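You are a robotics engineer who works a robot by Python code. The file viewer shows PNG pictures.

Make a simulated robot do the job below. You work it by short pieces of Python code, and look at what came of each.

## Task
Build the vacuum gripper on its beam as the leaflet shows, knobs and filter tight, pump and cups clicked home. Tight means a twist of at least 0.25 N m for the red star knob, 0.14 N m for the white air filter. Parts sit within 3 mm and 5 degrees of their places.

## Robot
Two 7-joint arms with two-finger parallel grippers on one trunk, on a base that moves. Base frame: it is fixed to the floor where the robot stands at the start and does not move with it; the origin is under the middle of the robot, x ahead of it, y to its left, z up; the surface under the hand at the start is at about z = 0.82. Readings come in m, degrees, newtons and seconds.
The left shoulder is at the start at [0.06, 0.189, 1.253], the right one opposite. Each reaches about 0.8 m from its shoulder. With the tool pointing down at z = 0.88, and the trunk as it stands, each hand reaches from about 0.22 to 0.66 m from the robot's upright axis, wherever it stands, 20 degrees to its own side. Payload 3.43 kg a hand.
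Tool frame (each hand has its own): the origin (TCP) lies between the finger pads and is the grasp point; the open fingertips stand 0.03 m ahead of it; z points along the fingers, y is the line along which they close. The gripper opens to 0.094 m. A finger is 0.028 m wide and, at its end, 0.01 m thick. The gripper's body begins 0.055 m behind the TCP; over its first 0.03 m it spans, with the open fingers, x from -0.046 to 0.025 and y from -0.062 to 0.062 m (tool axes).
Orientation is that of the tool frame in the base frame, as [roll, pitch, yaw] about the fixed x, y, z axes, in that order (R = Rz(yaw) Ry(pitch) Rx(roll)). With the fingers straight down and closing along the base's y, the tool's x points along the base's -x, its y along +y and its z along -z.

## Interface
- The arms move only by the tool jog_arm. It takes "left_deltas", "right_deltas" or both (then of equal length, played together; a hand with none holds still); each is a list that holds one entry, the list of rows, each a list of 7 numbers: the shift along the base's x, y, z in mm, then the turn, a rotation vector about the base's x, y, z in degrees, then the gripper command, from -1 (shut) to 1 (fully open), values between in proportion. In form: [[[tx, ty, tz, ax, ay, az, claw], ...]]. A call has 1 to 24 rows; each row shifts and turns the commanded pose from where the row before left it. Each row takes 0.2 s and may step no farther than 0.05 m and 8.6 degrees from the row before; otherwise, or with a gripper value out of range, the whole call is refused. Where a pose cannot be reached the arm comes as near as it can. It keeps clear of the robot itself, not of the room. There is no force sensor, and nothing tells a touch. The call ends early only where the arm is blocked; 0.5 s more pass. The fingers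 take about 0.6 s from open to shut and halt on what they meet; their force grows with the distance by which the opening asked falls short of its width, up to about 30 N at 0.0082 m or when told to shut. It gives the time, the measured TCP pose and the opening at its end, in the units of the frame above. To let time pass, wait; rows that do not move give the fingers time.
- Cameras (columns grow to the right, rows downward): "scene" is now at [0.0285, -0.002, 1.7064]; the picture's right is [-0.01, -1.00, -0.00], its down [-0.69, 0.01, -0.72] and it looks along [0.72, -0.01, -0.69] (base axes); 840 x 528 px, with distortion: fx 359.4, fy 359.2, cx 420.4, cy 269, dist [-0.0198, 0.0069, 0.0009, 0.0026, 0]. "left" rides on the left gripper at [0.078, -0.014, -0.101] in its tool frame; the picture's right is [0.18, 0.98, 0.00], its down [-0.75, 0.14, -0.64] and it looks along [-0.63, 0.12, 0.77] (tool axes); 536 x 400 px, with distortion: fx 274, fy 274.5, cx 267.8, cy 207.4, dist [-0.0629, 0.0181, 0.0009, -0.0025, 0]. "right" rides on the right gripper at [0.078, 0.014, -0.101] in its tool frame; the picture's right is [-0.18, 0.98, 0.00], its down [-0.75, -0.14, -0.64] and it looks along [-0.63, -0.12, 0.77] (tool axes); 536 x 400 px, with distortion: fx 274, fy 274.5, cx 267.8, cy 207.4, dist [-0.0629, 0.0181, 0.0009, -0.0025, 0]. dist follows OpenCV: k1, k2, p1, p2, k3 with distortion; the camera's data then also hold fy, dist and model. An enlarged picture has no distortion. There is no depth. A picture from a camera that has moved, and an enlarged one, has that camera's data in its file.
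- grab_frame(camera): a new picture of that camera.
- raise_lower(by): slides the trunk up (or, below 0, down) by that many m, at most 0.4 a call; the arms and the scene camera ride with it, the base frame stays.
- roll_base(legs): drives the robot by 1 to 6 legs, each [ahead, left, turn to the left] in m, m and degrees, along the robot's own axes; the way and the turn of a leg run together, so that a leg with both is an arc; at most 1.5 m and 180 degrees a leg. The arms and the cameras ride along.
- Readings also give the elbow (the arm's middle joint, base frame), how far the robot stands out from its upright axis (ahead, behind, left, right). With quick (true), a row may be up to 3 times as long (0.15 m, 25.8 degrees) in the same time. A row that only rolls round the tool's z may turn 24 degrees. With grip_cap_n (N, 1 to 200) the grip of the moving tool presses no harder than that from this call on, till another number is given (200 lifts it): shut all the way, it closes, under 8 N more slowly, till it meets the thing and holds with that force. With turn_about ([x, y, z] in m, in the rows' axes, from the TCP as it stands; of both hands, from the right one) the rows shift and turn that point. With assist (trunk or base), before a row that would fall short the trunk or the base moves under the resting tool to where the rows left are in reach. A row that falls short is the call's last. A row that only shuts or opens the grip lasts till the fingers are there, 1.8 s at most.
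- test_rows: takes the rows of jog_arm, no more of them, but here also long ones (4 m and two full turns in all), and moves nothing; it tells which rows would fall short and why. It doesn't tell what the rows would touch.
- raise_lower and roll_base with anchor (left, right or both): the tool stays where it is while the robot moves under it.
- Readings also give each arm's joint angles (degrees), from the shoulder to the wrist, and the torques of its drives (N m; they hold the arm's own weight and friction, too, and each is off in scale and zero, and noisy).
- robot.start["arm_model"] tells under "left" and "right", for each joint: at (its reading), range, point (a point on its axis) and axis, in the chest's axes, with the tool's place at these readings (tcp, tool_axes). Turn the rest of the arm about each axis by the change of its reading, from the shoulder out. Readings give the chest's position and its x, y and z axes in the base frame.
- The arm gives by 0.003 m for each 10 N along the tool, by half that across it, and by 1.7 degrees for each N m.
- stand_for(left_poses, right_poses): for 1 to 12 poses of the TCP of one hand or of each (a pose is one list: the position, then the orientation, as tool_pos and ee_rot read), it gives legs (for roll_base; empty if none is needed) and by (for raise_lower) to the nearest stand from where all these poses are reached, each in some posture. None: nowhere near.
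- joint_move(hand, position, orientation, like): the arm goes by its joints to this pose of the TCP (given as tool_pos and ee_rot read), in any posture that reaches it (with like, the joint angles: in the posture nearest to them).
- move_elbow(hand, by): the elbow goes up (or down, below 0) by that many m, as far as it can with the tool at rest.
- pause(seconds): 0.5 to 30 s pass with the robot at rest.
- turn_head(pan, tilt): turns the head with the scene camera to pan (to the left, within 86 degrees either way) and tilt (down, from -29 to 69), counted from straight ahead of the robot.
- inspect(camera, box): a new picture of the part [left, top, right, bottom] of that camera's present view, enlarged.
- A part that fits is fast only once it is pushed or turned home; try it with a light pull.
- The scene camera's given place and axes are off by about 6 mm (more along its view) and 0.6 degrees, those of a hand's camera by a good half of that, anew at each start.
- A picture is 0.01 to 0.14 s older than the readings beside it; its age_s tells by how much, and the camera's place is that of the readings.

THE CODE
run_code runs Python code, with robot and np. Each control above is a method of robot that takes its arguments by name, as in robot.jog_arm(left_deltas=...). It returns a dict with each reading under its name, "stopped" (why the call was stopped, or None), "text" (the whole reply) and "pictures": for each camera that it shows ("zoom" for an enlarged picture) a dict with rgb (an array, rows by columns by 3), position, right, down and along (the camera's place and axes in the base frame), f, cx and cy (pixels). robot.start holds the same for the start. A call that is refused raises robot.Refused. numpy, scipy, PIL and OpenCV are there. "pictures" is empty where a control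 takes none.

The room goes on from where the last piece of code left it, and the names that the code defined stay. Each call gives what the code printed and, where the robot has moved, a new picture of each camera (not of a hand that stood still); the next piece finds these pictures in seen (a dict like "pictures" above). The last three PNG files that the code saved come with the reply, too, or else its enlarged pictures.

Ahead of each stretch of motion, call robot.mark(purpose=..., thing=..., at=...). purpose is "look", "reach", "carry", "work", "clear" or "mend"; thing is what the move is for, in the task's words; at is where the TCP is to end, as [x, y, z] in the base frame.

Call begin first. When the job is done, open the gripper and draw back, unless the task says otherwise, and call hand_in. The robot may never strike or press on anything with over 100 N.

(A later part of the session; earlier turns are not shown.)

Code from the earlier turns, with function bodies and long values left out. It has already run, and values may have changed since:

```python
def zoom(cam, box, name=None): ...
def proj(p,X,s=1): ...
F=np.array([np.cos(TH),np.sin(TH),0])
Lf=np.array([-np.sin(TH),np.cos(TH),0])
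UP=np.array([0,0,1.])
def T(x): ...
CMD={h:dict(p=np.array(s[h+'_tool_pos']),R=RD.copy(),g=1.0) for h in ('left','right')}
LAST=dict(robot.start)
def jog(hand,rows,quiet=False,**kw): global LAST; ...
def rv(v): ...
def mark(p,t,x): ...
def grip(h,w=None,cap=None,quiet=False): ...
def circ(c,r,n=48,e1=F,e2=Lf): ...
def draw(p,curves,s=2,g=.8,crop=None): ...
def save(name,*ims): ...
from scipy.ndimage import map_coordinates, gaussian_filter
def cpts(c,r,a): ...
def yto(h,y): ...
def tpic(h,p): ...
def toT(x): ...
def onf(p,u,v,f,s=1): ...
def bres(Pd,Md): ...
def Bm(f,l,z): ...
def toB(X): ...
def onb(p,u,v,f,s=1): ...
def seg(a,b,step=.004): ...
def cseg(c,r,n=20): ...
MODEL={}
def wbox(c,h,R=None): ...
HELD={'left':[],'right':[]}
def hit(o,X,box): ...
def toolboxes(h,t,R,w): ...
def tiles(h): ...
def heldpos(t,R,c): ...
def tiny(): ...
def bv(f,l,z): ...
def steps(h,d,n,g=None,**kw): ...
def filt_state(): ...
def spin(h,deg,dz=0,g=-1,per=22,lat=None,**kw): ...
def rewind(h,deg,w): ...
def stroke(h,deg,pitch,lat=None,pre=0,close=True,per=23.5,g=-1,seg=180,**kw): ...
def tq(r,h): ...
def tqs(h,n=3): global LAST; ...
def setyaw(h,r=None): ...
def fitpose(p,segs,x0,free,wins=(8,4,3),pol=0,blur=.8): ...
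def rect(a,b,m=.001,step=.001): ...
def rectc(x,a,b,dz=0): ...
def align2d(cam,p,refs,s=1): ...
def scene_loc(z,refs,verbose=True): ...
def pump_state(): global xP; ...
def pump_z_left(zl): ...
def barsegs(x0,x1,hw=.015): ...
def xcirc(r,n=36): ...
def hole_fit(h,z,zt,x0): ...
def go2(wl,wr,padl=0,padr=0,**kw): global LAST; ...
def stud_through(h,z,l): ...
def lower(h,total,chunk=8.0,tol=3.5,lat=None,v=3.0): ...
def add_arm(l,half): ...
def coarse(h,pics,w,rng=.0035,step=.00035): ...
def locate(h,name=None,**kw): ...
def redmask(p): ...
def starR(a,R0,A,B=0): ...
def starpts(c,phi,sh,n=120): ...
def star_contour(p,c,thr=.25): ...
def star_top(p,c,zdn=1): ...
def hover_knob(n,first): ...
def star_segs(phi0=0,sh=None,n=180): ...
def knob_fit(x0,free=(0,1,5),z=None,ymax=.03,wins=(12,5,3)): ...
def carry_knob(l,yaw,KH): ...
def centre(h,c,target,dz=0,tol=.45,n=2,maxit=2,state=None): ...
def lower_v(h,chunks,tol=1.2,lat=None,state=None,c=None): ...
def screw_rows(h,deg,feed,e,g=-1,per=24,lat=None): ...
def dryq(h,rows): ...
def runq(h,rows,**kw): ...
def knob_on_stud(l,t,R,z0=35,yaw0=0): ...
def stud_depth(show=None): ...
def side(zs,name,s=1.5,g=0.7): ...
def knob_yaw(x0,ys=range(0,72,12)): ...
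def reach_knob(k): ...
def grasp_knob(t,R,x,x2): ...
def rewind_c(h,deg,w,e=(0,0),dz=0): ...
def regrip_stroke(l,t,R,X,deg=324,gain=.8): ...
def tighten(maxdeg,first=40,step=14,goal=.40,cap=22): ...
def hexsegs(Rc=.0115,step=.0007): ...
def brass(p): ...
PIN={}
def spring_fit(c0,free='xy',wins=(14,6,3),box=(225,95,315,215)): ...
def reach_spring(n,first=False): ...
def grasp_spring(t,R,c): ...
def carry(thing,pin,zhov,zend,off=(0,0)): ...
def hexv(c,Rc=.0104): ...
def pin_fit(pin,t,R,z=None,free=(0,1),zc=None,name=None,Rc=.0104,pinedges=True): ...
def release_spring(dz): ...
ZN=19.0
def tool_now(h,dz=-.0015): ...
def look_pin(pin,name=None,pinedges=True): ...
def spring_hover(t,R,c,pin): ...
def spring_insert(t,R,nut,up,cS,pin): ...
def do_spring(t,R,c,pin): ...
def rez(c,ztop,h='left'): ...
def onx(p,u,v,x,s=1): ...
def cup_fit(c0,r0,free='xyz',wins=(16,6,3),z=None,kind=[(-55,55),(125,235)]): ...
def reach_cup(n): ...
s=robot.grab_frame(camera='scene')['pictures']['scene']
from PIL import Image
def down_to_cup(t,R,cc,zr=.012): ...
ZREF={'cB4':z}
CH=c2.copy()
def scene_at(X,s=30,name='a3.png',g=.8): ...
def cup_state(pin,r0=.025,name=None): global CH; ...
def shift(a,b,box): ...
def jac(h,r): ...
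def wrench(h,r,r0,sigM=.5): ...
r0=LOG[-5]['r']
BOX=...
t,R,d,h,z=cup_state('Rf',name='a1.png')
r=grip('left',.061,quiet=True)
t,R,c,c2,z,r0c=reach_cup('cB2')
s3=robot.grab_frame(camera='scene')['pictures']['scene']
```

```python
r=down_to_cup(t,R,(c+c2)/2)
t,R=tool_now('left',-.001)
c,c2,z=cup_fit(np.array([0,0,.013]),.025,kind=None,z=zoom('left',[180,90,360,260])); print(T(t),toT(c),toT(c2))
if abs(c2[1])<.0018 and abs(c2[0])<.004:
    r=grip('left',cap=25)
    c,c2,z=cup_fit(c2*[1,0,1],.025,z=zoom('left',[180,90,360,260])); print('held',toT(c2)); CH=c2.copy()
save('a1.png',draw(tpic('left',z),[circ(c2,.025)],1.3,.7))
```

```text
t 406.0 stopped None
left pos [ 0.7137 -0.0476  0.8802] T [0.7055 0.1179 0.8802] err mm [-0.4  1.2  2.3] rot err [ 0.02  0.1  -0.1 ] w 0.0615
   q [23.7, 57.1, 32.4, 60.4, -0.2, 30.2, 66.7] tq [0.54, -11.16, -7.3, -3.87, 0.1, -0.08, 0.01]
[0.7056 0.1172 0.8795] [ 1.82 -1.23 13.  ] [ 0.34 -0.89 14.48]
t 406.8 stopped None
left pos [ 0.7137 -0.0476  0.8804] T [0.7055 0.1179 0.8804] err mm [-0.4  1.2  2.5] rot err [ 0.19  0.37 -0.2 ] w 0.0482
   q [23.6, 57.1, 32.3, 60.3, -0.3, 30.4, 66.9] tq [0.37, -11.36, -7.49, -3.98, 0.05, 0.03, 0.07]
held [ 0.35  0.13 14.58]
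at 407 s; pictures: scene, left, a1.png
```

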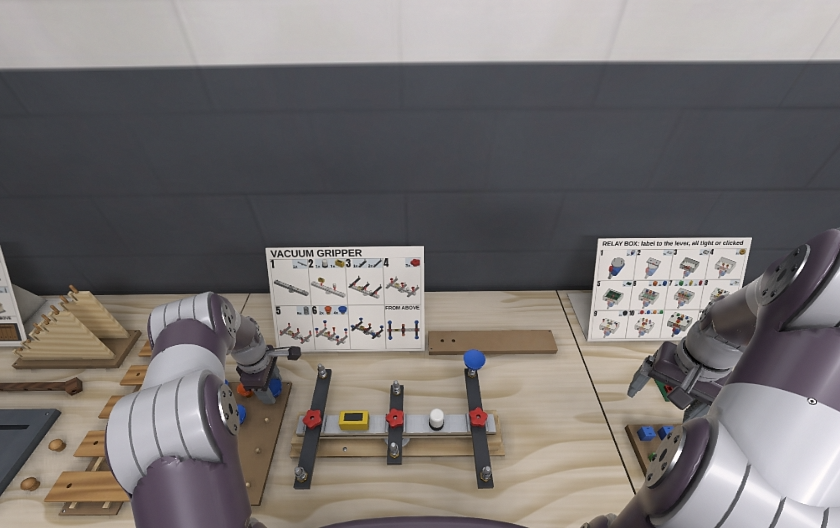

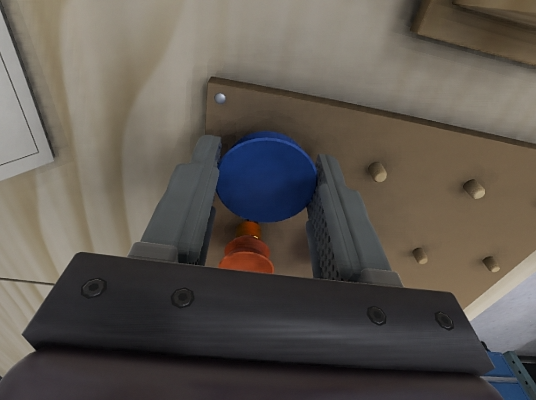

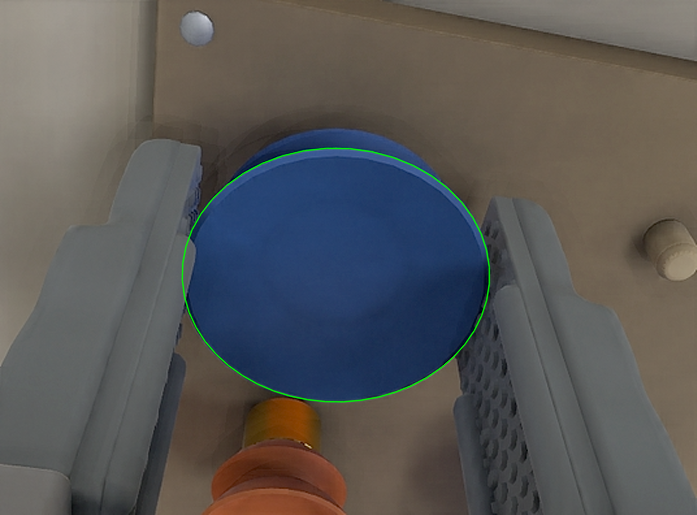

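```python
r=carry('blue cup','Rn',116,97,off=CH[:2])
t,R,d,h,z=cup_state('Rn',name='a1.png'); r0=LAST
zs=scene_at(PIN['Rn']+UP*.05,s=30,name='a3.png',g=.7)
```

```text
t 410.9 stopped None
left pos [ 0.3868 -0.4817  1.0106] T [ 0.4872 -0.3798  1.0106] err mm [-1.  -0.3  1.8] rot err [ 0.29  0.34 -0.2 ] w 0.0482
   q [-56.7, 22.6, 39.5, 90.4, 0.4, 27.7, 146.6] tq [0.45, -8.97, -7.01, -3.18, 0.15, -0.12, 0.0]
held [ 0.38  0.11 14.6 ] nut [ 2.74 -1.61 96.97] pin-cup [ 1.93 -1.14] rim over nut 82.4 TCP B [-112.72 -178.63  116.17]
at 411 s; pictures: scene, left, a2.png, a1.png, a3.png
```

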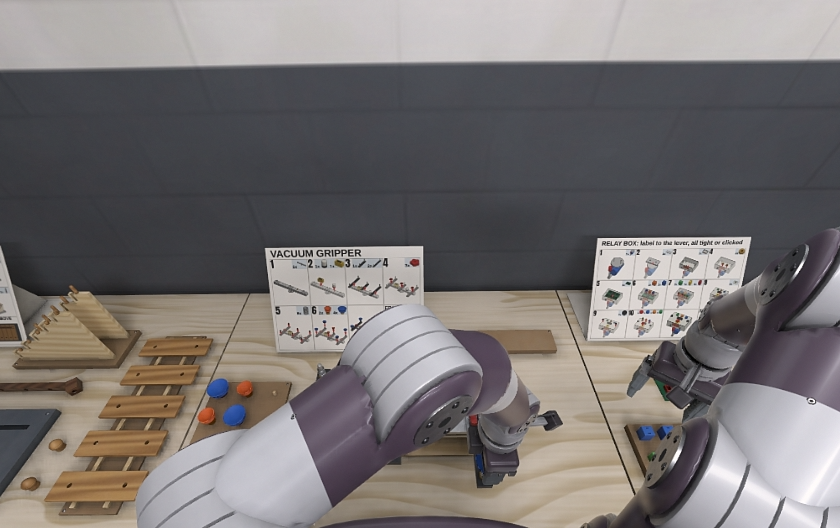

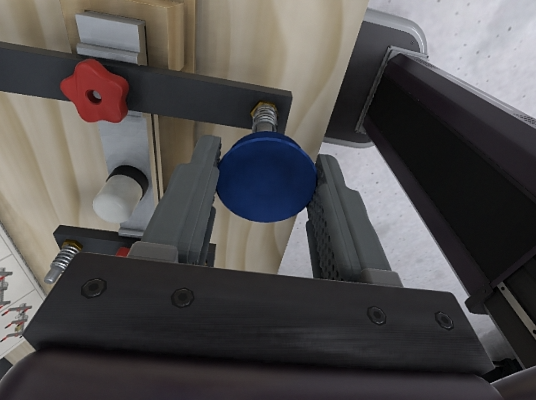

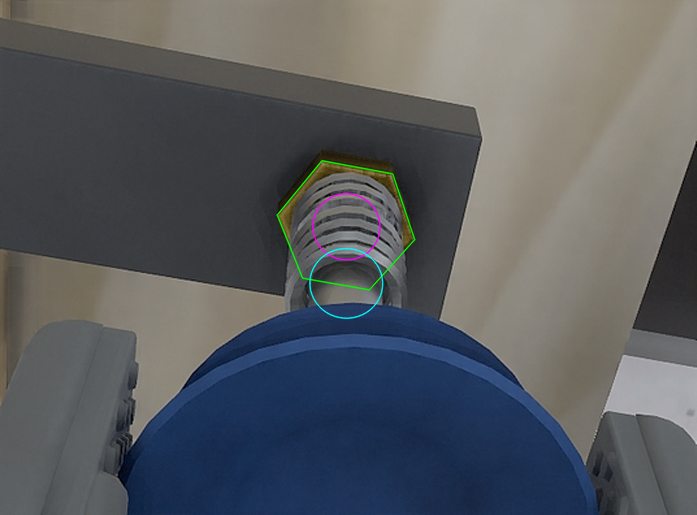

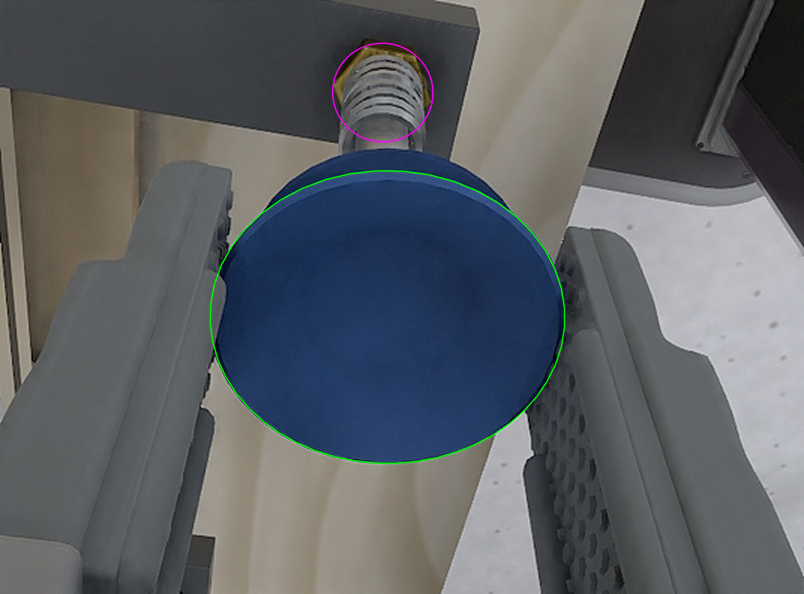

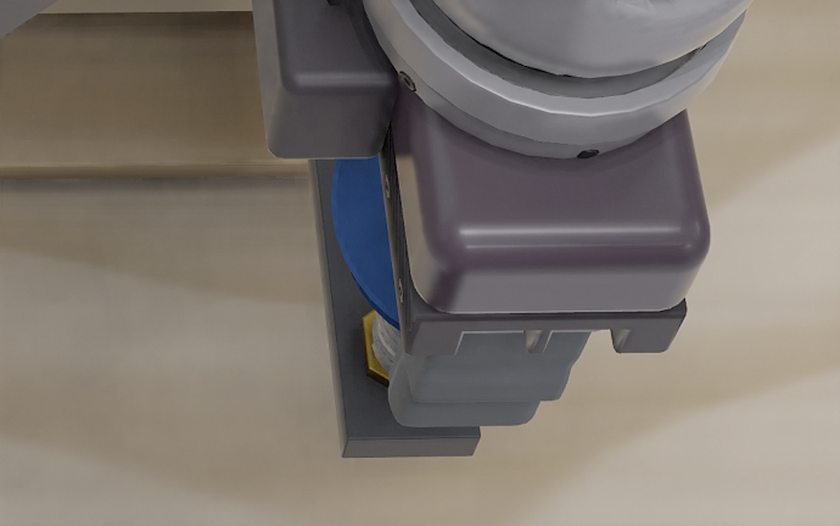

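```python
BX=np.array([.0005,0,0])
def trim(d,R,dz=0,k=1.):
    e=np.r_[d[:2],0]-BX; return list(1e3*k*(R@e)+np.array([0,0,dz]))+[0,0,0,-1]
r=jog('left',[trim(d,R,-1.)],quiet=True)
t,R,d,h,z=cup_state('Rn'); r0=LAST
if np.linalg.norm(d[:2]-BX[:2])<.0011:
    mark('work','blue cup',PIN['Rn']+UP*.079)
    r=jog('left',[trim(d,R,-3.,.6),[0,0,-3.5,0,0,0,-1],[0,0,-3.5,0,0,0,-1]])
    t,R,d,h,z=cup_state('Rn',name='a1.png'); print(wrench('left',r,r0),'coax h',round(1e3*(h+d[0]/.445),1))
else: tiny()
```

```text
held [ 0.38  0.11 14.58] nut [ 1.77 -1.46 96.42] pin-cup [ 0.96 -1.09] rim over nut 81.8 TCP B [-112.33 -180.36  116.  ]
at 411 s; pictures: scene, t.png
```

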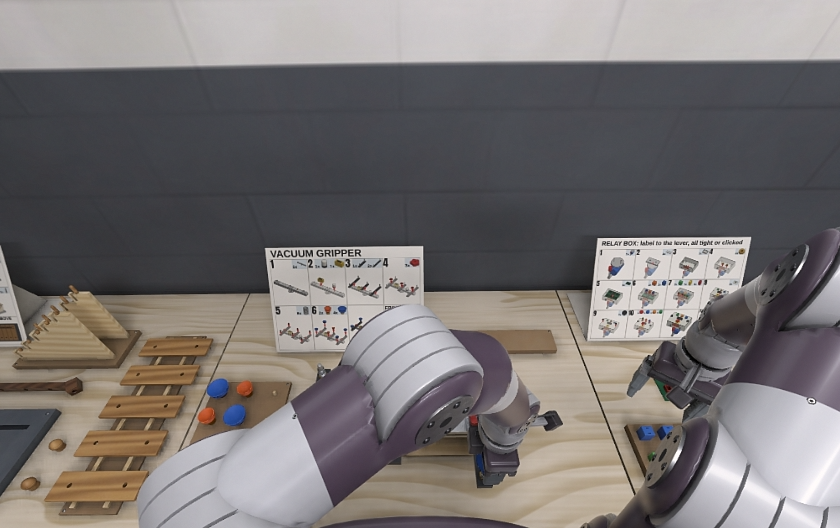

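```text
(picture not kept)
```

```python
mark('work','blue cup',PIN['Rn']+UP*.079)
r=jog('left',[trim(d,R,-2.,.8),[0,0,-3.5,0,0,0,-1],[0,0,-3.5,0,0,0,-1]])
t,R,d,h,z=cup_state('Rn',name='a1.png'); print(wrench('left',r,r0),'coax h',round(1e3*(h+d[0]/.445),1))
```

```text
t 412.2 stopped None
left pos [ 0.3877 -0.4844  1.004 ] T [ 0.4887 -0.3822  1.004 ] err mm [-1.6 -0.8  5.2] rot err [ 0.36  0.22 -0.1 ] w 0.0482
   q [-56.7, 24.2, 39.6, 89.3, 0.2, 27.2, 146.8] tq [-0.14, -8.05, -6.56, -4.0, 0.21, -0.37, 0.04]
held [ 0.61  0.06 14.18] nut [ 0.65 -0.13 89.82] pin-cup [-0.34  0.22] rim over nut 75.6 TCP B [-110.58 -180.31  109.68]
(array([-1.1, -2.2, -2.8]), array([ 0.11, -0.11, -0.01])) coax h 74.9
at 412 s; pictures: scene, left, a2.png, a1.png
```

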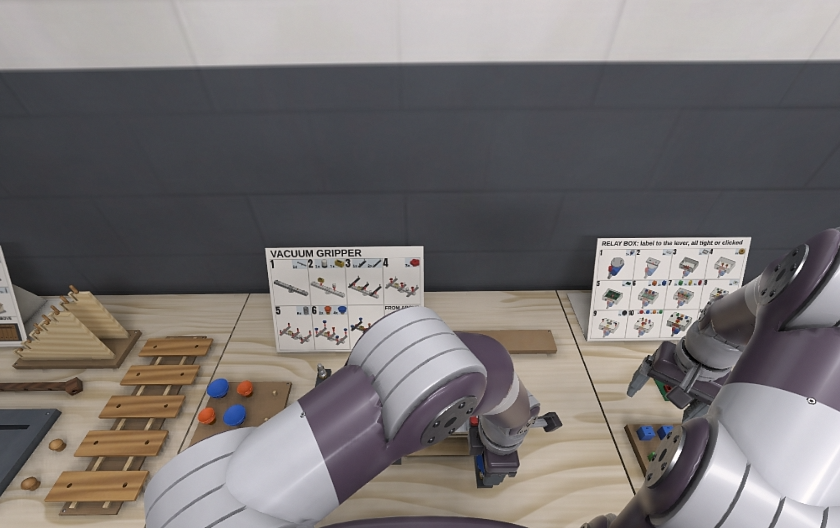

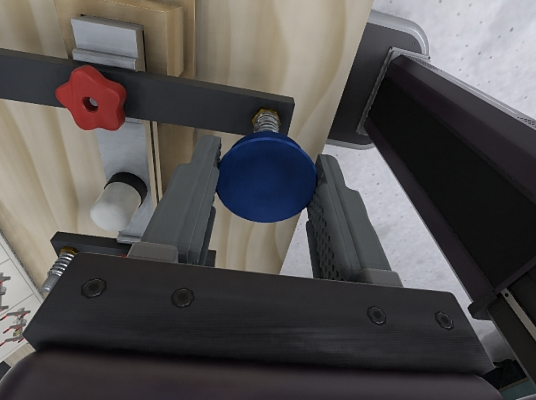

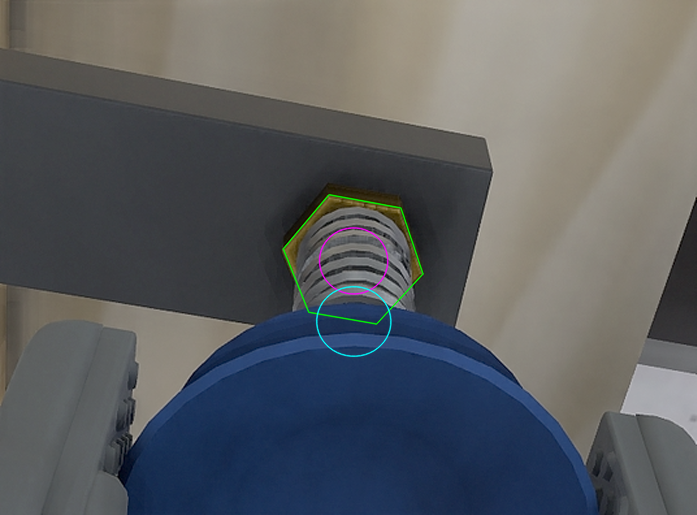

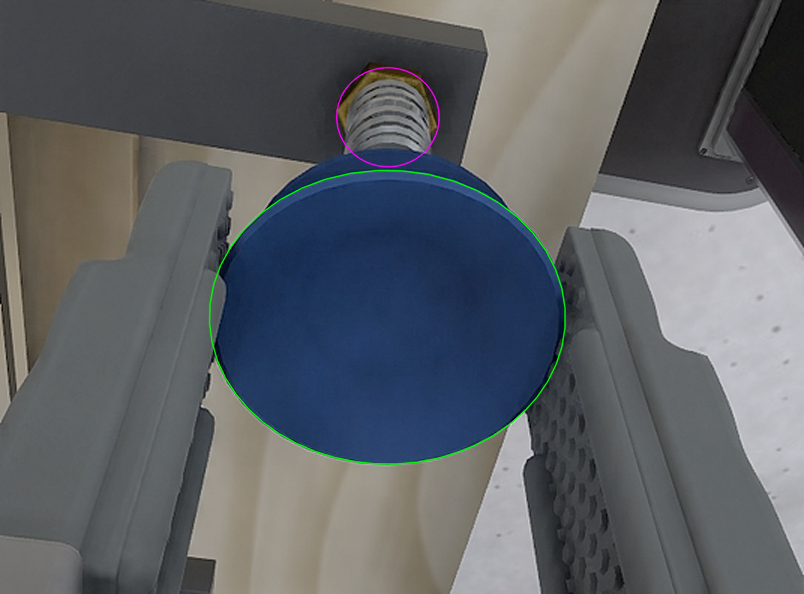

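```python
r=steps('left',[0,0,-6.],2)
t,R,d,h,z=cup_state('Rn',name='a1.png'); print(wrench('left',r,r0),'coax h',round(1e3*(h+d[0]/.445),1))
```

```text
t 413.1 stopped None
left pos [ 0.3879 -0.4834  0.996 ] T [ 0.4887 -0.3812  0.996 ] err mm [-1.4  0.2  3.2] rot err [0.31 0.44 0.1 ] w 0.0482
   q [-56.6, 25.2, 39.9, 88.7, 0.7, 26.6, 146.2] tq [0.35, -8.45, -7.68, -4.73, 0.03, -0.65, 0.09]
held [-0.36 -0.06 14.34] nut [ 0.37 -0.25 82.33] pin-cup [0.45 0.5 ] rim over nut 68.0 TCP B [-111.43 -180.02  101.81]
(array([ 1.1, -3. , -2.2]), array([ 0.3 , -0.19,  0.03])) coax h 69.0
at 413 s; pictures: scene, left, a2.png, a1.png
```

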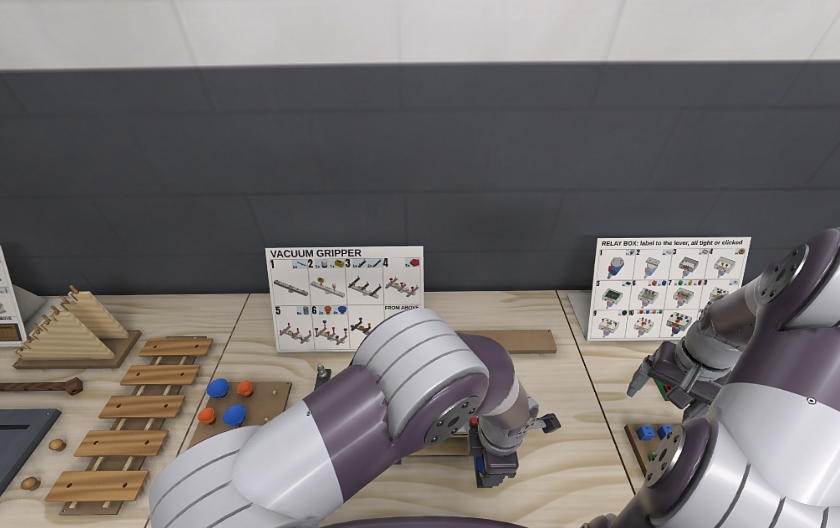

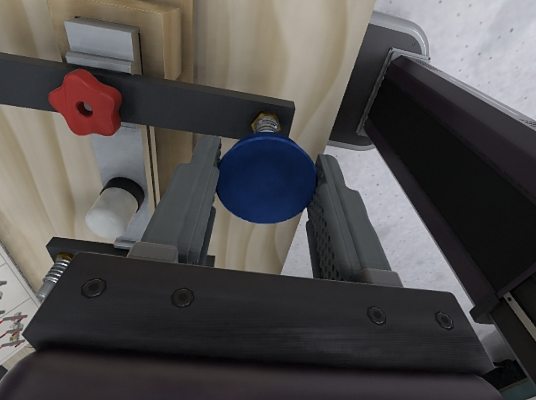

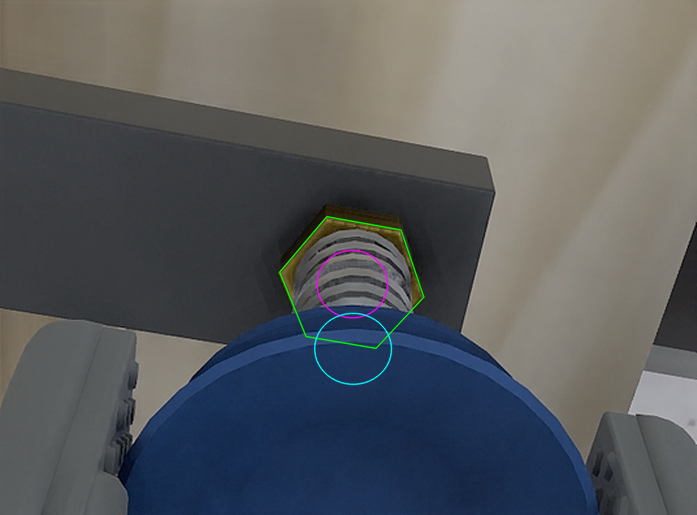

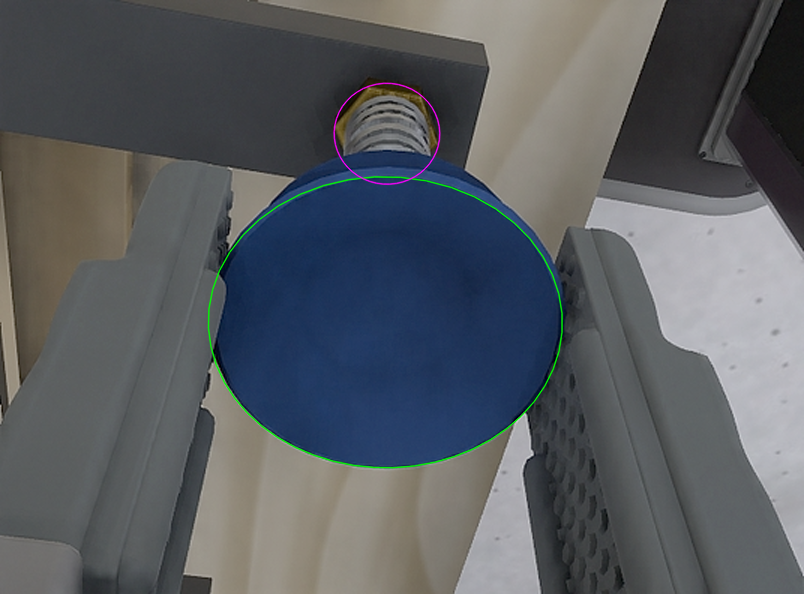

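```python
BX=np.array([.001,0,0])
def rim_fit(c0,r0,ry=0.,z=None,wins=(4,2,2)):
    z=z or zoom('left',[180,90,360,260]); tp=tpic('left',z)
    a=np.radians(np.r_[np.arange(-60,61,4),np.arange(120,241,4)]); X=np.c_[np.cos(a),np.sin(a),0*a]*r0; D=np.c_[-np.sin(a),np.cos(a),0*a]
    g=gaussian_filter(z['rgb'].astype(float),(.8,.8,0))
    def sc(x):
        Rr=rv(np.radians(x[3:])); u=proj(tp,(X*(1-.0004/r0))@Rr.T+x[:3]); v=proj(tp,(X*(1+.0004/r0))@Rr.T+x[:3]); w=proj(tp,(X*(1-.0016/r0))@Rr.T+x[:3])
        f=lambda q:np.stack([map_coordinates(g[...,k],[q[:,1],q[:,0]],order=1,mode='nearest') for k in range(3)],1)
        A,B,C=f(u),f(v),f(w); near=X[:,0]>0
        return np.mean(np.where(near,np.tanh((A-B).sum(1)/40)+.5*np.tanh((A-C).sum(1)/40),np.tanh(np.abs(A-B).sum(1)/40)))
    best=max((np.r_[c0+[i,0,k],0,ry+j,0] for i in np.arange(-.0012,.0013,.0003) for j in (-4,-3,-2,-1,0,1,2,3,4) for k in (-.001,0,.001)),key=sc)
    x,m,n=fitpose(tp,[(X,D)],best,[0,1,2,4],wins=(2,2))
    return x,z,X
def cup_state(pin,r0=.025,name=None):
    global CH,CRY
    import io,contextlib
    with contextlib.redirect_stdout(io.StringIO()):
        x,z,X=rim_fit(CH,r0,CRY)
        t,R,nut,up=look_pin(pin,pinedges=False,name='a2.png' if name else None)
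    c2=x[:3]; CH=c2; CRY=x[4]; h=nut[2]-c2[2]; d=nut+up*h-c2
    print('held',toT(c2),'ry',round(CRY,1),'nut',toT(nut),'pin-cup',toT(d)[:2],'rim over nut',round(1e3*h,1),'coax',round(1e3*(h+(d[0]-BX[0])/.445),1),'TCP B',toB(t))
    if name:
        a=np.linspace(0,2*np.pi,60); save(name,draw(tpic('left',z),[np.c_[np.cos(a),np.sin(a),0*a]*r0@rv(np.radians(x[3:])).T+c2,circ(nut,.0104)],1.5,.7))
    return t,R,d,h,z
CH=np.array([.0005,0.0001,.0143]); CRY=0.
print('ref upright',rim_fit(np.array([-.00065,.0001,.013]),.025,z=ZREF['cB4'])[0]*[1e3,1e3,1e3,1,1,1])
t,R,d,h,z=cup_state('Rn')
r=jog('left',[trim(d,R,-3.,.9),[0,0,-3,0,0,0,-1],[0,0,-3,0,0,0,-1]])
t,R,d,h,z=cup_state('Rn',name='a1.png'); print(wrench('left',r,r0))
```

```text
ref upright [-0.3679  0.0541 12.5122  0.      0.4275  0.    ]
held [ 0.6   0.05 14.15] ry -2.1 nut [ 0.37 -0.25 82.33] pin-cup [-0.5   0.39] rim over nut 68.2 coax 64.8 TCP B [-111.43 -180.02  101.81]
t 414.0 stopped None
left pos [ 0.3874 -0.4828  0.9906] T [ 0.4881 -0.3807  0.9906] err mm [-1.9 -0.6  6.8] rot err [ 0.14  0.17 -0.1 ] w 0.0482
   q [-56.6, 25.8, 40.4, 88.5, 0.5, 25.4, 146.4] tq [0.78, -6.63, -5.91, -4.02, -0.03, -0.83, 0.12]
held [ 0.76  0.04 13.89] ry -0.4 nut [ 1.3  -0.59 76.83] pin-cup [ 0.42 -0.32] rim over nut 62.9 coax 61.6 TCP B [-112.53 -179.83   96.11]
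(array([ 1.9, -2.3, -7.9]), array([ 0.11, -0.3 ,  0.07]))
at 414 s; pictures: scene, left, a2.png, a1.png
```

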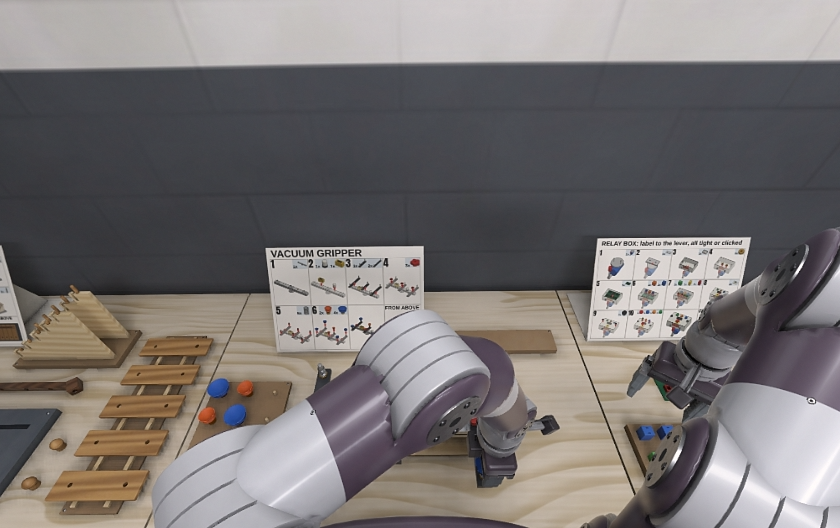

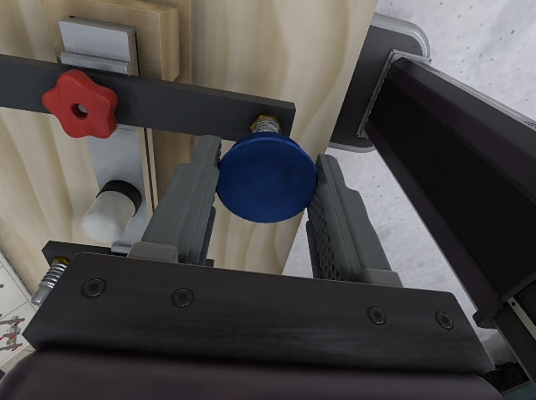

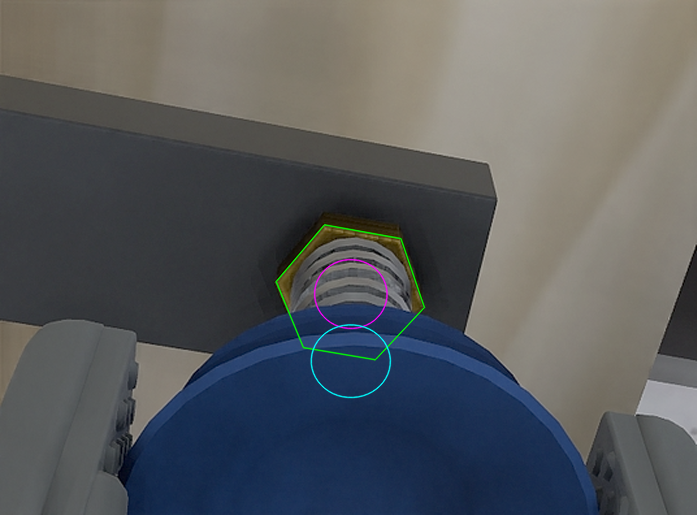

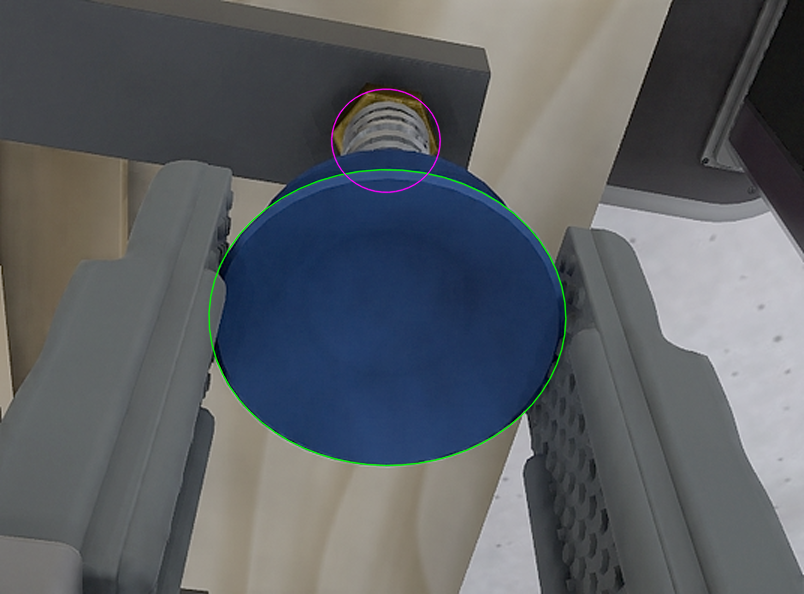

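```python
r=steps('left',[0,0,-2.],1)
t,R,d,h,z=cup_state('Rn'); print(wrench('left',r,r0))
r=steps('left',[0,0,13.],4)
t,R,d,h,z=cup_state('Rn',name='a1.png'); print(wrench('left',r,r0))
```

```text
t 414.6 stopped None
left pos [ 0.3869 -0.4827  0.9902] T [ 0.4876 -0.3807  0.9902] err mm [-2.4 -0.5  8.4] rot err [ 0.15 -0.24 -0.1 ] w 0.0482
   q [-56.8, 25.8, 40.5, 88.5, -0.2, 25.1, 147.3] tq [1.04, -6.17, -6.04, -5.05, 0.1, -1.32, -0.05]
held [ 0.74  0.06 13.91] ry -0.1 nut [ 1.43 -0.6  77.17] pin-cup [ 0.5  -0.88] rim over nut 63.3 coax 62.1 TCP B [-112.87 -178.82   96.7 ]
(array([  4.3,  -5.1, -11.1]), array([-0.01,  0.33, -0.08]))
t 415.7 stopped None
left pos [ 0.3848 -0.4824  0.9973] T [ 0.4855 -0.3809  0.9973] err mm [-4.5 -0.2  2.5] rot err [ 0.02  0.1  -0.1 ] w 0.0482
   q [-56.7, 24.5, 40.2, 89.4, 0.2, 25.9, 146.7] tq [0.43, -8.45, -7.3, -3.83, 0.06, -0.03, 0.07]
held [ 0.76  0.02 13.81] ry 0.5 nut [ 1.28 -0.31 83.82] pin-cup [ 0.34 -0.16] rim over nut 70.0 coax 68.5 TCP B [-112.89 -179.29  103.95]
(array([-0.2, -0.8, -0.1]), array([ 0.3 , -0.06,  0.02]))
at 416 s; pictures: scene, left, a2.png, a1.png
```

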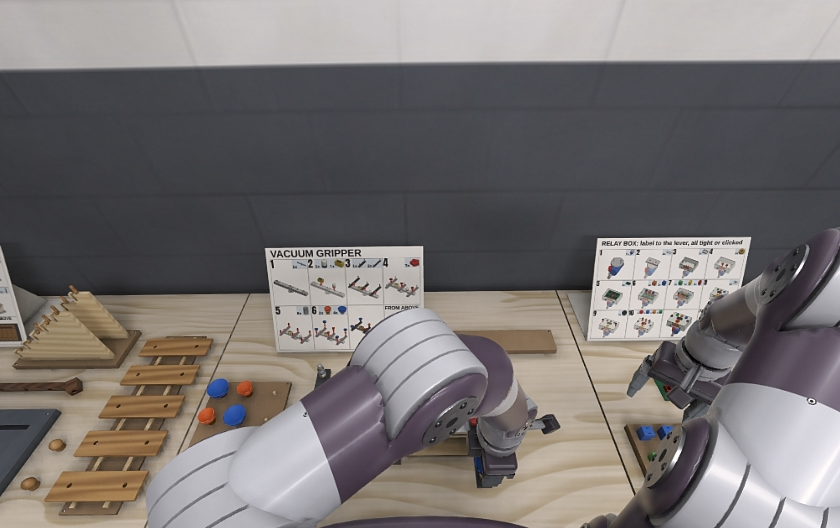

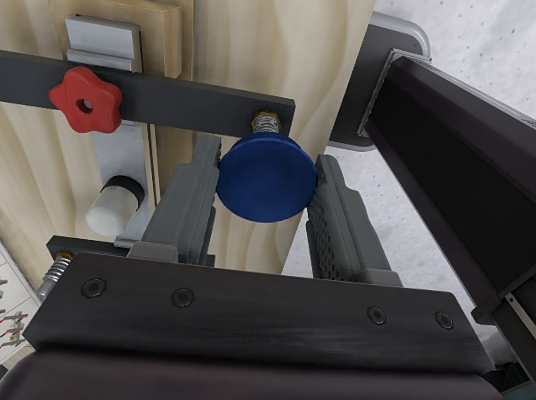

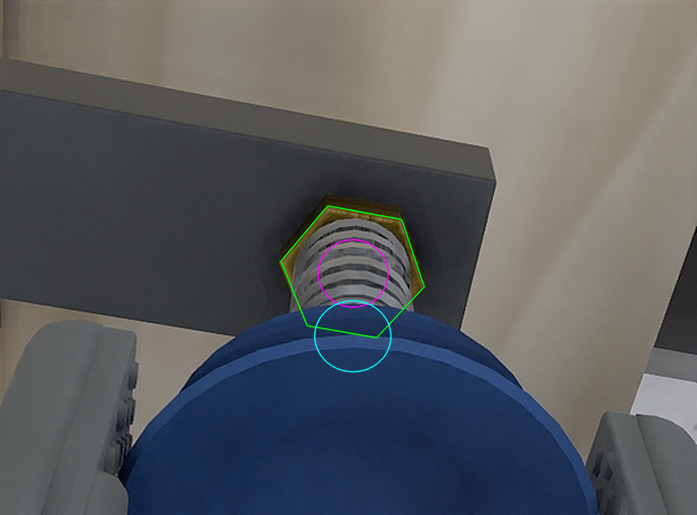

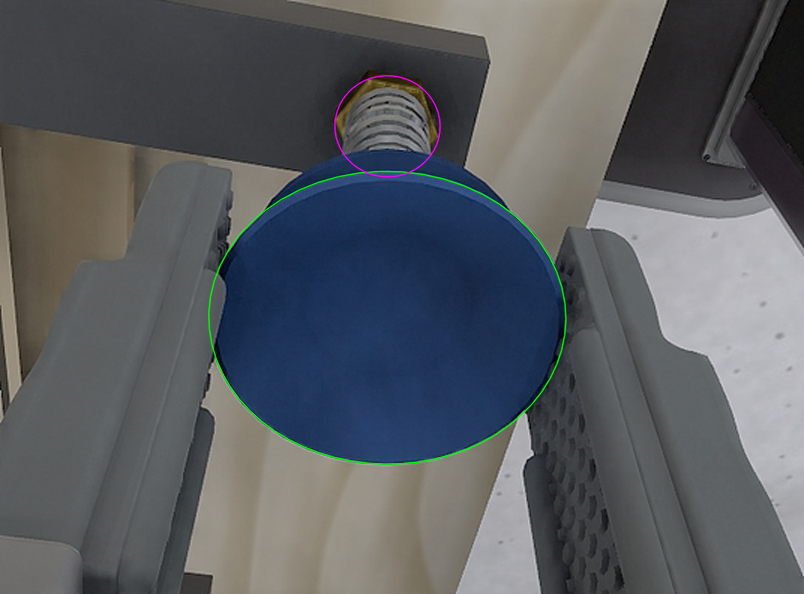

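```python
def tv(f,l,z): return list(F*f+Lf*l+UP*z)
def report(pin,rr=.025,name=None):
    t,R,d,h,z=cup_state(pin,rr,name=name); r=LAST
    print('   wrench',wrench('left',r,r0),'M0',wrench('left',r,r0,sigM=.05)[0],'lag',round(1e3*((r['left_tool_pos'][2]-CMD['left']['p'][2])),1),'tq',r['left_joint torques'])
    return t,R,d,h,z
mark('work','blue cup',PIN['Rn']+UP*.076)
r=jog('left',[tv(0,.3,-3.5)+[0,0,0,-1],tv(0,.3,-3.5)+[0,0,0,-1],tv(-.1,.5,-3)+[0,0,0,-1],tv(-.1,.5,-3)+[0,0,0,-1]],quiet=True)
t,R,d,h,z=report('Rn',name='a1.png')
```

```text
held [ 0.78  0.06 13.77] ry 0.5 nut [ 2.   -0.74 76.44] pin-cup [ 1.02 -1.14] rim over nut 62.7 coax 62.7 TCP B [-113.26 -178.77   95.62]
   wrench (array([ 1.5,  0.2, -9.6]), array([-0.54, -0.21, -0.02])) M0 [  2.6  -1.9 -10.6] lag 8.4 tq [1.23, -6.12, -4.89, -3.16, 0.03, -0.88, 0.02]
at 417 s; pictures: scene, left, a2.png, a1.png
```

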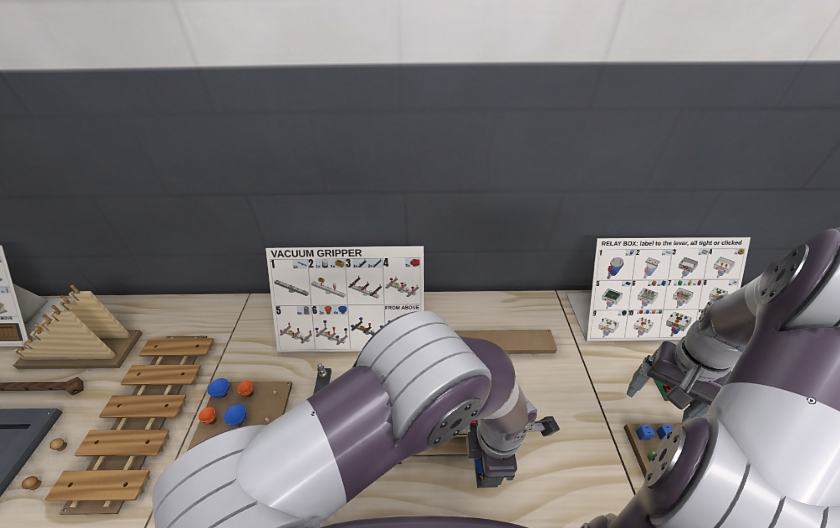

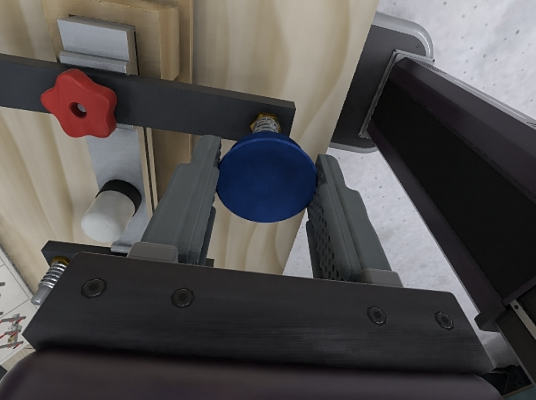

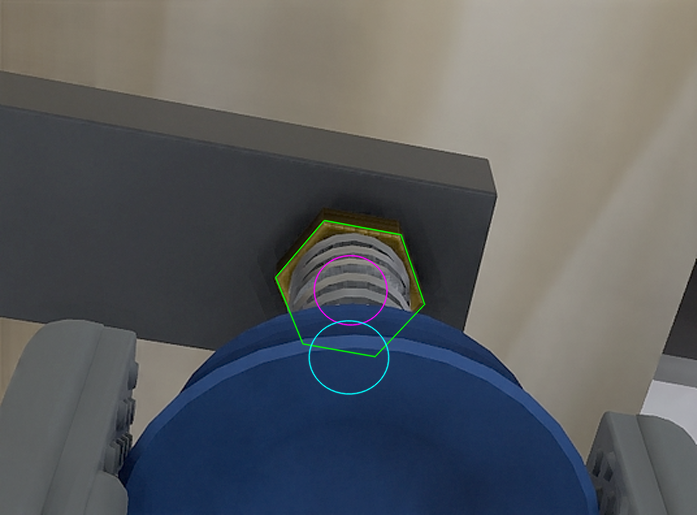

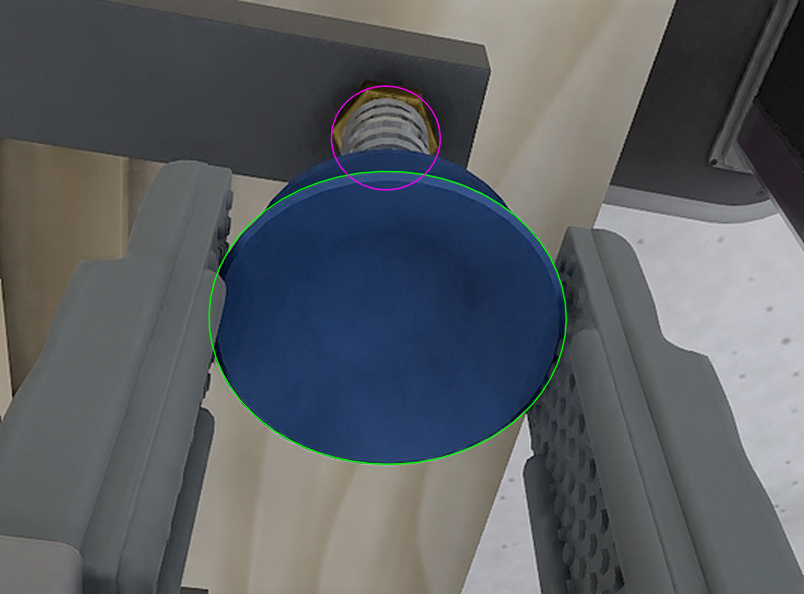

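```python
r=jog('left',[tv(0,.35,-2)+[0,0,0,-1],tv(0,.35,-2)+[0,0,0,-1]],quiet=True)
t,R,d,h,z=report('Rn',name='a1.png')
```

```text
held [-0.62 -0.3  14.67] ry 0.1 nut [ 2.22 -2.44 74.62] pin-cup [ 2.91 -1.92] rim over nut 60.0 coax 64.2 TCP B [-115.65 -179.49   92.95]
   wrench (array([  4. ,   2.4, -11.7]), array([-0.56, -0.86,  0.06])) M0 [  6.8  -0.5 -13.4] lag 8.6 tq [2.35, -5.84, -4.17, -3.05, -0.46, -1.2, 0.11]
at 418 s; pictures: scene, a2.png, a1.png
```

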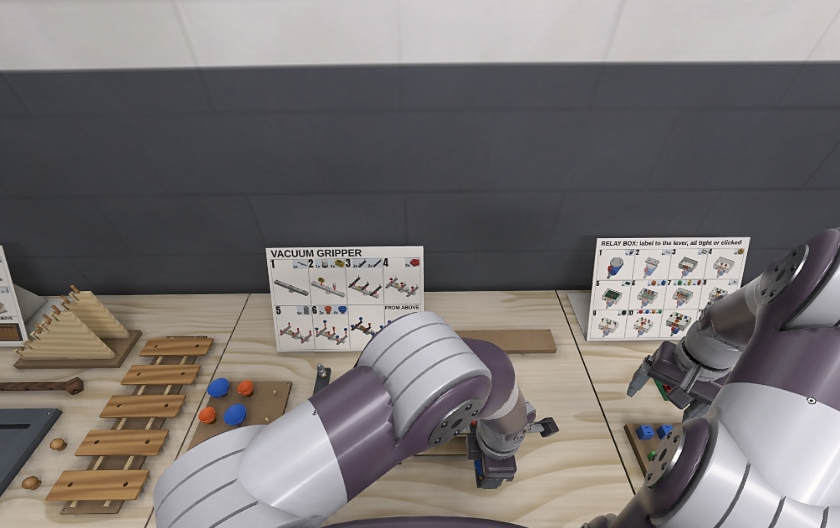

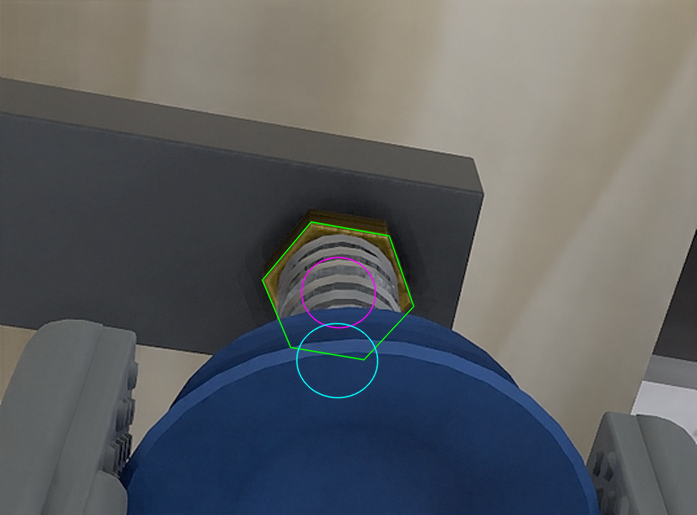

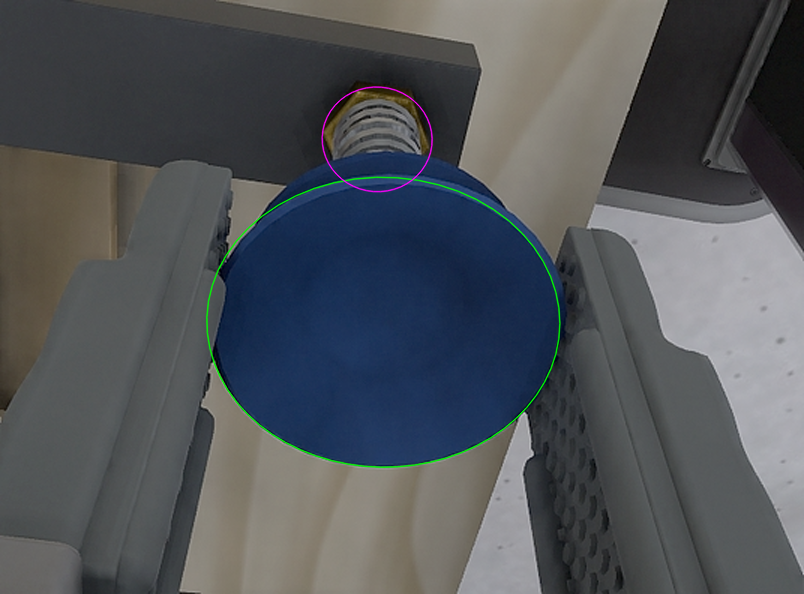

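```python
z2=zoom('left',[20,0,200,150]); Image.fromarray((255*(z2['rgb']/255.)**.7).astype('uint8')).resize((z2['rgb'].shape[1]*2,z2['rgb'].shape[0]*2),Image.BICUBIC).save('a1.png')
z3=zoom('left',[60,100,200,260]); Image.fromarray((255*(z3['rgb']/255.)**.7).astype('uint8')).resize((z3['rgb'].shape[1]*2,z3['rgb'].shape[0]*2),Image.BICUBIC).save('a2.png')
s3=robot.grab_frame(camera='scene')['pictures']['scene']
for n,b in dict(Lf=(314,362,332,385),leaf=(598,235,700,280),block=(525,325,565,360),tray=(205,378,260,400)).items(): print(n,shift(s,s3,b))
for k,m in MODEL.items(): print(k,toB(m[0][0]),toB(m[0][-1]))
```

```text
Lf [-0.55 -0.35]
leaf [-1.47  0.14]
block [-0.88 -0.15]
tray [-0.32 -2.27]
('edge', -1, -218) [ -19.9  -215.83    0.  ] [ -19.9  -207.17    0.  ]
('edge', -1, -155) [ -19.9  -152.97    0.  ] [-19.9  -27.03   0.  ]
('edge', -1, 25) [-19.9   27.03   0.  ] [-19.9  152.97   0.  ]
('edge', -1, 205) [-19.9  207.17   0.  ] [-19.9  215.83   0.  ]
('end', -1) [ -16.94 -219.7     0.  ] [  16.94 -219.7     0.  ]
('blkend', -1) [ -32.45 -230.7   -14.3 ] [  32.45 -230.7   -14.3 ]
('blk', -1, -1) [ -35.8  -184.53  -14.3 ] [ -35.8  -227.47  -14.3 ]
('blkin', -1, -1) [ -24.2 -181.   -14.3] [ -33.8 -181.   -14.3]
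('blk', -1, 1) [  35.8  -184.53  -14.3 ] [  35.8  -227.47  -14.3 ]
('blkin', -1, 1) [  24.2 -181.   -14.3] [  33.8 -181.   -14.3]
('edge', 1, -218) [  19.9  -215.83    0.  ] [  19.9  -207.17    0.  ]
('edge', 1, -155) [  19.9  -152.97    0.  ] [ 19.9  -27.03   0.  ]
('edge', 1, 25) [19.9  27.03  0.  ] [ 19.9  152.97   0.  ]
('edge', 1, 205) [ 19.9  207.17   0.  ] [ 19.9  215.83   0.  ]
('end', 1) [-16.94 219.7    0.  ] [ 16.94 219.7    0.  ]
('blkend', 1) [-32.45 230.7  -14.3 ] [ 32.45 230.7  -14.3 ]
('blk', 1, -1) [-35.8  184.53 -14.3 ] [-35.8  227.47 -14.3 ]
('blkin', 1, -1) [-24.2 181.  -14.3] [-33.8 181.  -14.3]
('blk', 1, 1) [ 35.8  184.53 -14.3 ] [ 35.8  227.47 -14.3 ]
('blkin', 1, 1) [ 24.2 181.  -14.3] [ 33.8 181.  -14.3]
('rib', -180, -23.5) [ -16.5 -203.5    0. ] [  16.5 -203.5    0. ]
('rib', -180, 23.5) [ -16.5 -156.5    0. ] [  16.5 -156.5    0. ]
('rib', 0, -23.5) [-16.5 -23.5   0. ] [ 16.5 -23.5   0. ]
('rib', 0, 23.5) [-16.5  23.5   0. ] [16.5 23.5  0. ]
('rib', 180, -23.5) [-16.5 156.5   0. ] [ 16.5 156.5   0. ]
('rib', 180, 23.5) [-16.5 203.5   0. ] [ 16.5 203.5   0. ]
('riv', 0) [-25.06 120.11 -63.44] [-25.22 118.86 -63.44]
('riv', 1) [  34.72 -120.1   -63.44] [  34.56 -121.35  -63.44]
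('label', 0) [-8.85 72.15 36.5 ] [ -8.85 107.85  36.5 ]
('label', 1) [ 8.85 72.15 36.5 ] [  8.85 107.85  36.5 ]
('label', 2) [  6.73 109.9   36.5 ] [ -6.73 109.9   36.5 ]
('label', 3) [ 6.73 70.1  36.5 ] [-6.73 70.1  36.5 ]
('fring', 0) [ 15.5  -89.99  14.  ] [ 15.5  -89.99  14.  ]
('fring', 1) [ 15.31 -87.56  14.  ] [ 15.31 -87.56  14.  ]
('fring', 2) [ 14.74 -85.2   14.  ] [ 14.74 -85.2   14.  ]
('fring', 3) [ 13.81 -82.95  14.  ] [ 13.81 -82.95  14.  ]
('fring', 4) [ 12.53 -80.88  14.  ] [ 12.53 -80.88  14.  ]
('fring', 5) [ 10.95 -79.03  14.  ] [ 10.95 -79.03  14.  ]
('fring', 6) [  9.1  -77.45  14.  ] [  9.1  -77.45  14.  ]
('fring', 7) [  7.03 -76.18  14.  ] [  7.03 -76.18  14.  ]
('fring', 8) [  4.78 -75.26  14.  ] [  4.78 -75.26  14.  ]
('fring', 9) [  2.41 -74.69  14.  ] [  2.41 -74.69  14.  ]
('fring', 10) [ -0.01 -74.5   14.  ] [ -0.01 -74.5   14.  ]
('fring', 11) [ -2.44 -74.69  14.  ] [ -2.44 -74.69  14.  ]
('fring', 12) [ -4.8  -75.26  14.  ] [ -4.8  -75.26  14.  ]
('fring', 13) [ -7.05 -76.19  14.  ] [ -7.05 -76.19  14.  ]
('fring', 14) [ -9.12 -77.47  14.  ] [ -9.12 -77.47  14.  ]
('fring', 15) [-10.97 -79.05  14.  ] [-10.97 -79.05  14.  ]
('fring', 16) [-12.55 -80.9   14.  ] [-12.55 -80.9   14.  ]
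('fring', 17) [-13.82 -82.97  14.  ] [-13.82 -82.97  14.  ]
('fring', 18) [-14.74 -85.22  14.  ] [-14.74 -85.22  14.  ]
('fring', 19) [-15.31 -87.59  14.  ] [-15.31 -87.59  14.  ]
('fring', 20) [-15.5  -90.01  14.  ] [-15.5  -90.01  14.  ]
('fring', 21) [-15.31 -92.44  14.  ] [-15.31 -92.44  14.  ]
('fring', 22) [-14.74 -94.8   14.  ] [-14.74 -94.8   14.  ]
('fring', 23) [-13.81 -97.05  14.  ] [-13.81 -97.05  14.  ]
('fring', 24) [-12.53 -99.12  14.  ] [-12.53 -99.12  14.  ]
('fring', 25) [ -10.95 -100.97   14.  ] [ -10.95 -100.97   14.  ]
('fring', 26) [  -9.1  -102.55   14.  ] [  -9.1  -102.55   14.  ]
('fring', 27) [  -7.03 -103.82   14.  ] [  -7.03 -103.82   14.  ]
('fring', 28) [  -4.78 -104.74   14.  ] [  -4.78 -104.74   14.  ]
('fring', 29) [  -2.41 -105.31   14.  ] [  -2.41 -105.31   14.  ]
('fring', 30) [   0.01 -105.5    14.  ] [   0.01 -105.5    14.  ]
('fring', 31) [   2.44 -105.31   14.  ] [   2.44 -105.31   14.  ]
('fring', 32) [   4.8  -104.74   14.  ] [   4.8  -104.74   14.  ]
('fring', 33) [   7.05 -103.81   14.  ] [   7.05 -103.81   14.  ]
('fring', 34) [   9.12 -102.53   14.  ] [   9.12 -102.53   14.  ]
('fring', 35) [  10.97 -100.95   14.  ] [  10.97 -100.95   14.  ]
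('fring', 36) [ 12.55 -99.1   14.  ] [ 12.55 -99.1   14.  ]
('fring', 37) [ 13.82 -97.03  14.  ] [ 13.82 -97.03  14.  ]
('fring', 38) [ 14.74 -94.78  14.  ] [ 14.74 -94.78  14.  ]
('fring', 39) [ 15.31 -92.41  14.  ] [ 15.31 -92.41  14.  ]
at 418 s; pictures: a1.png, a2.png
```

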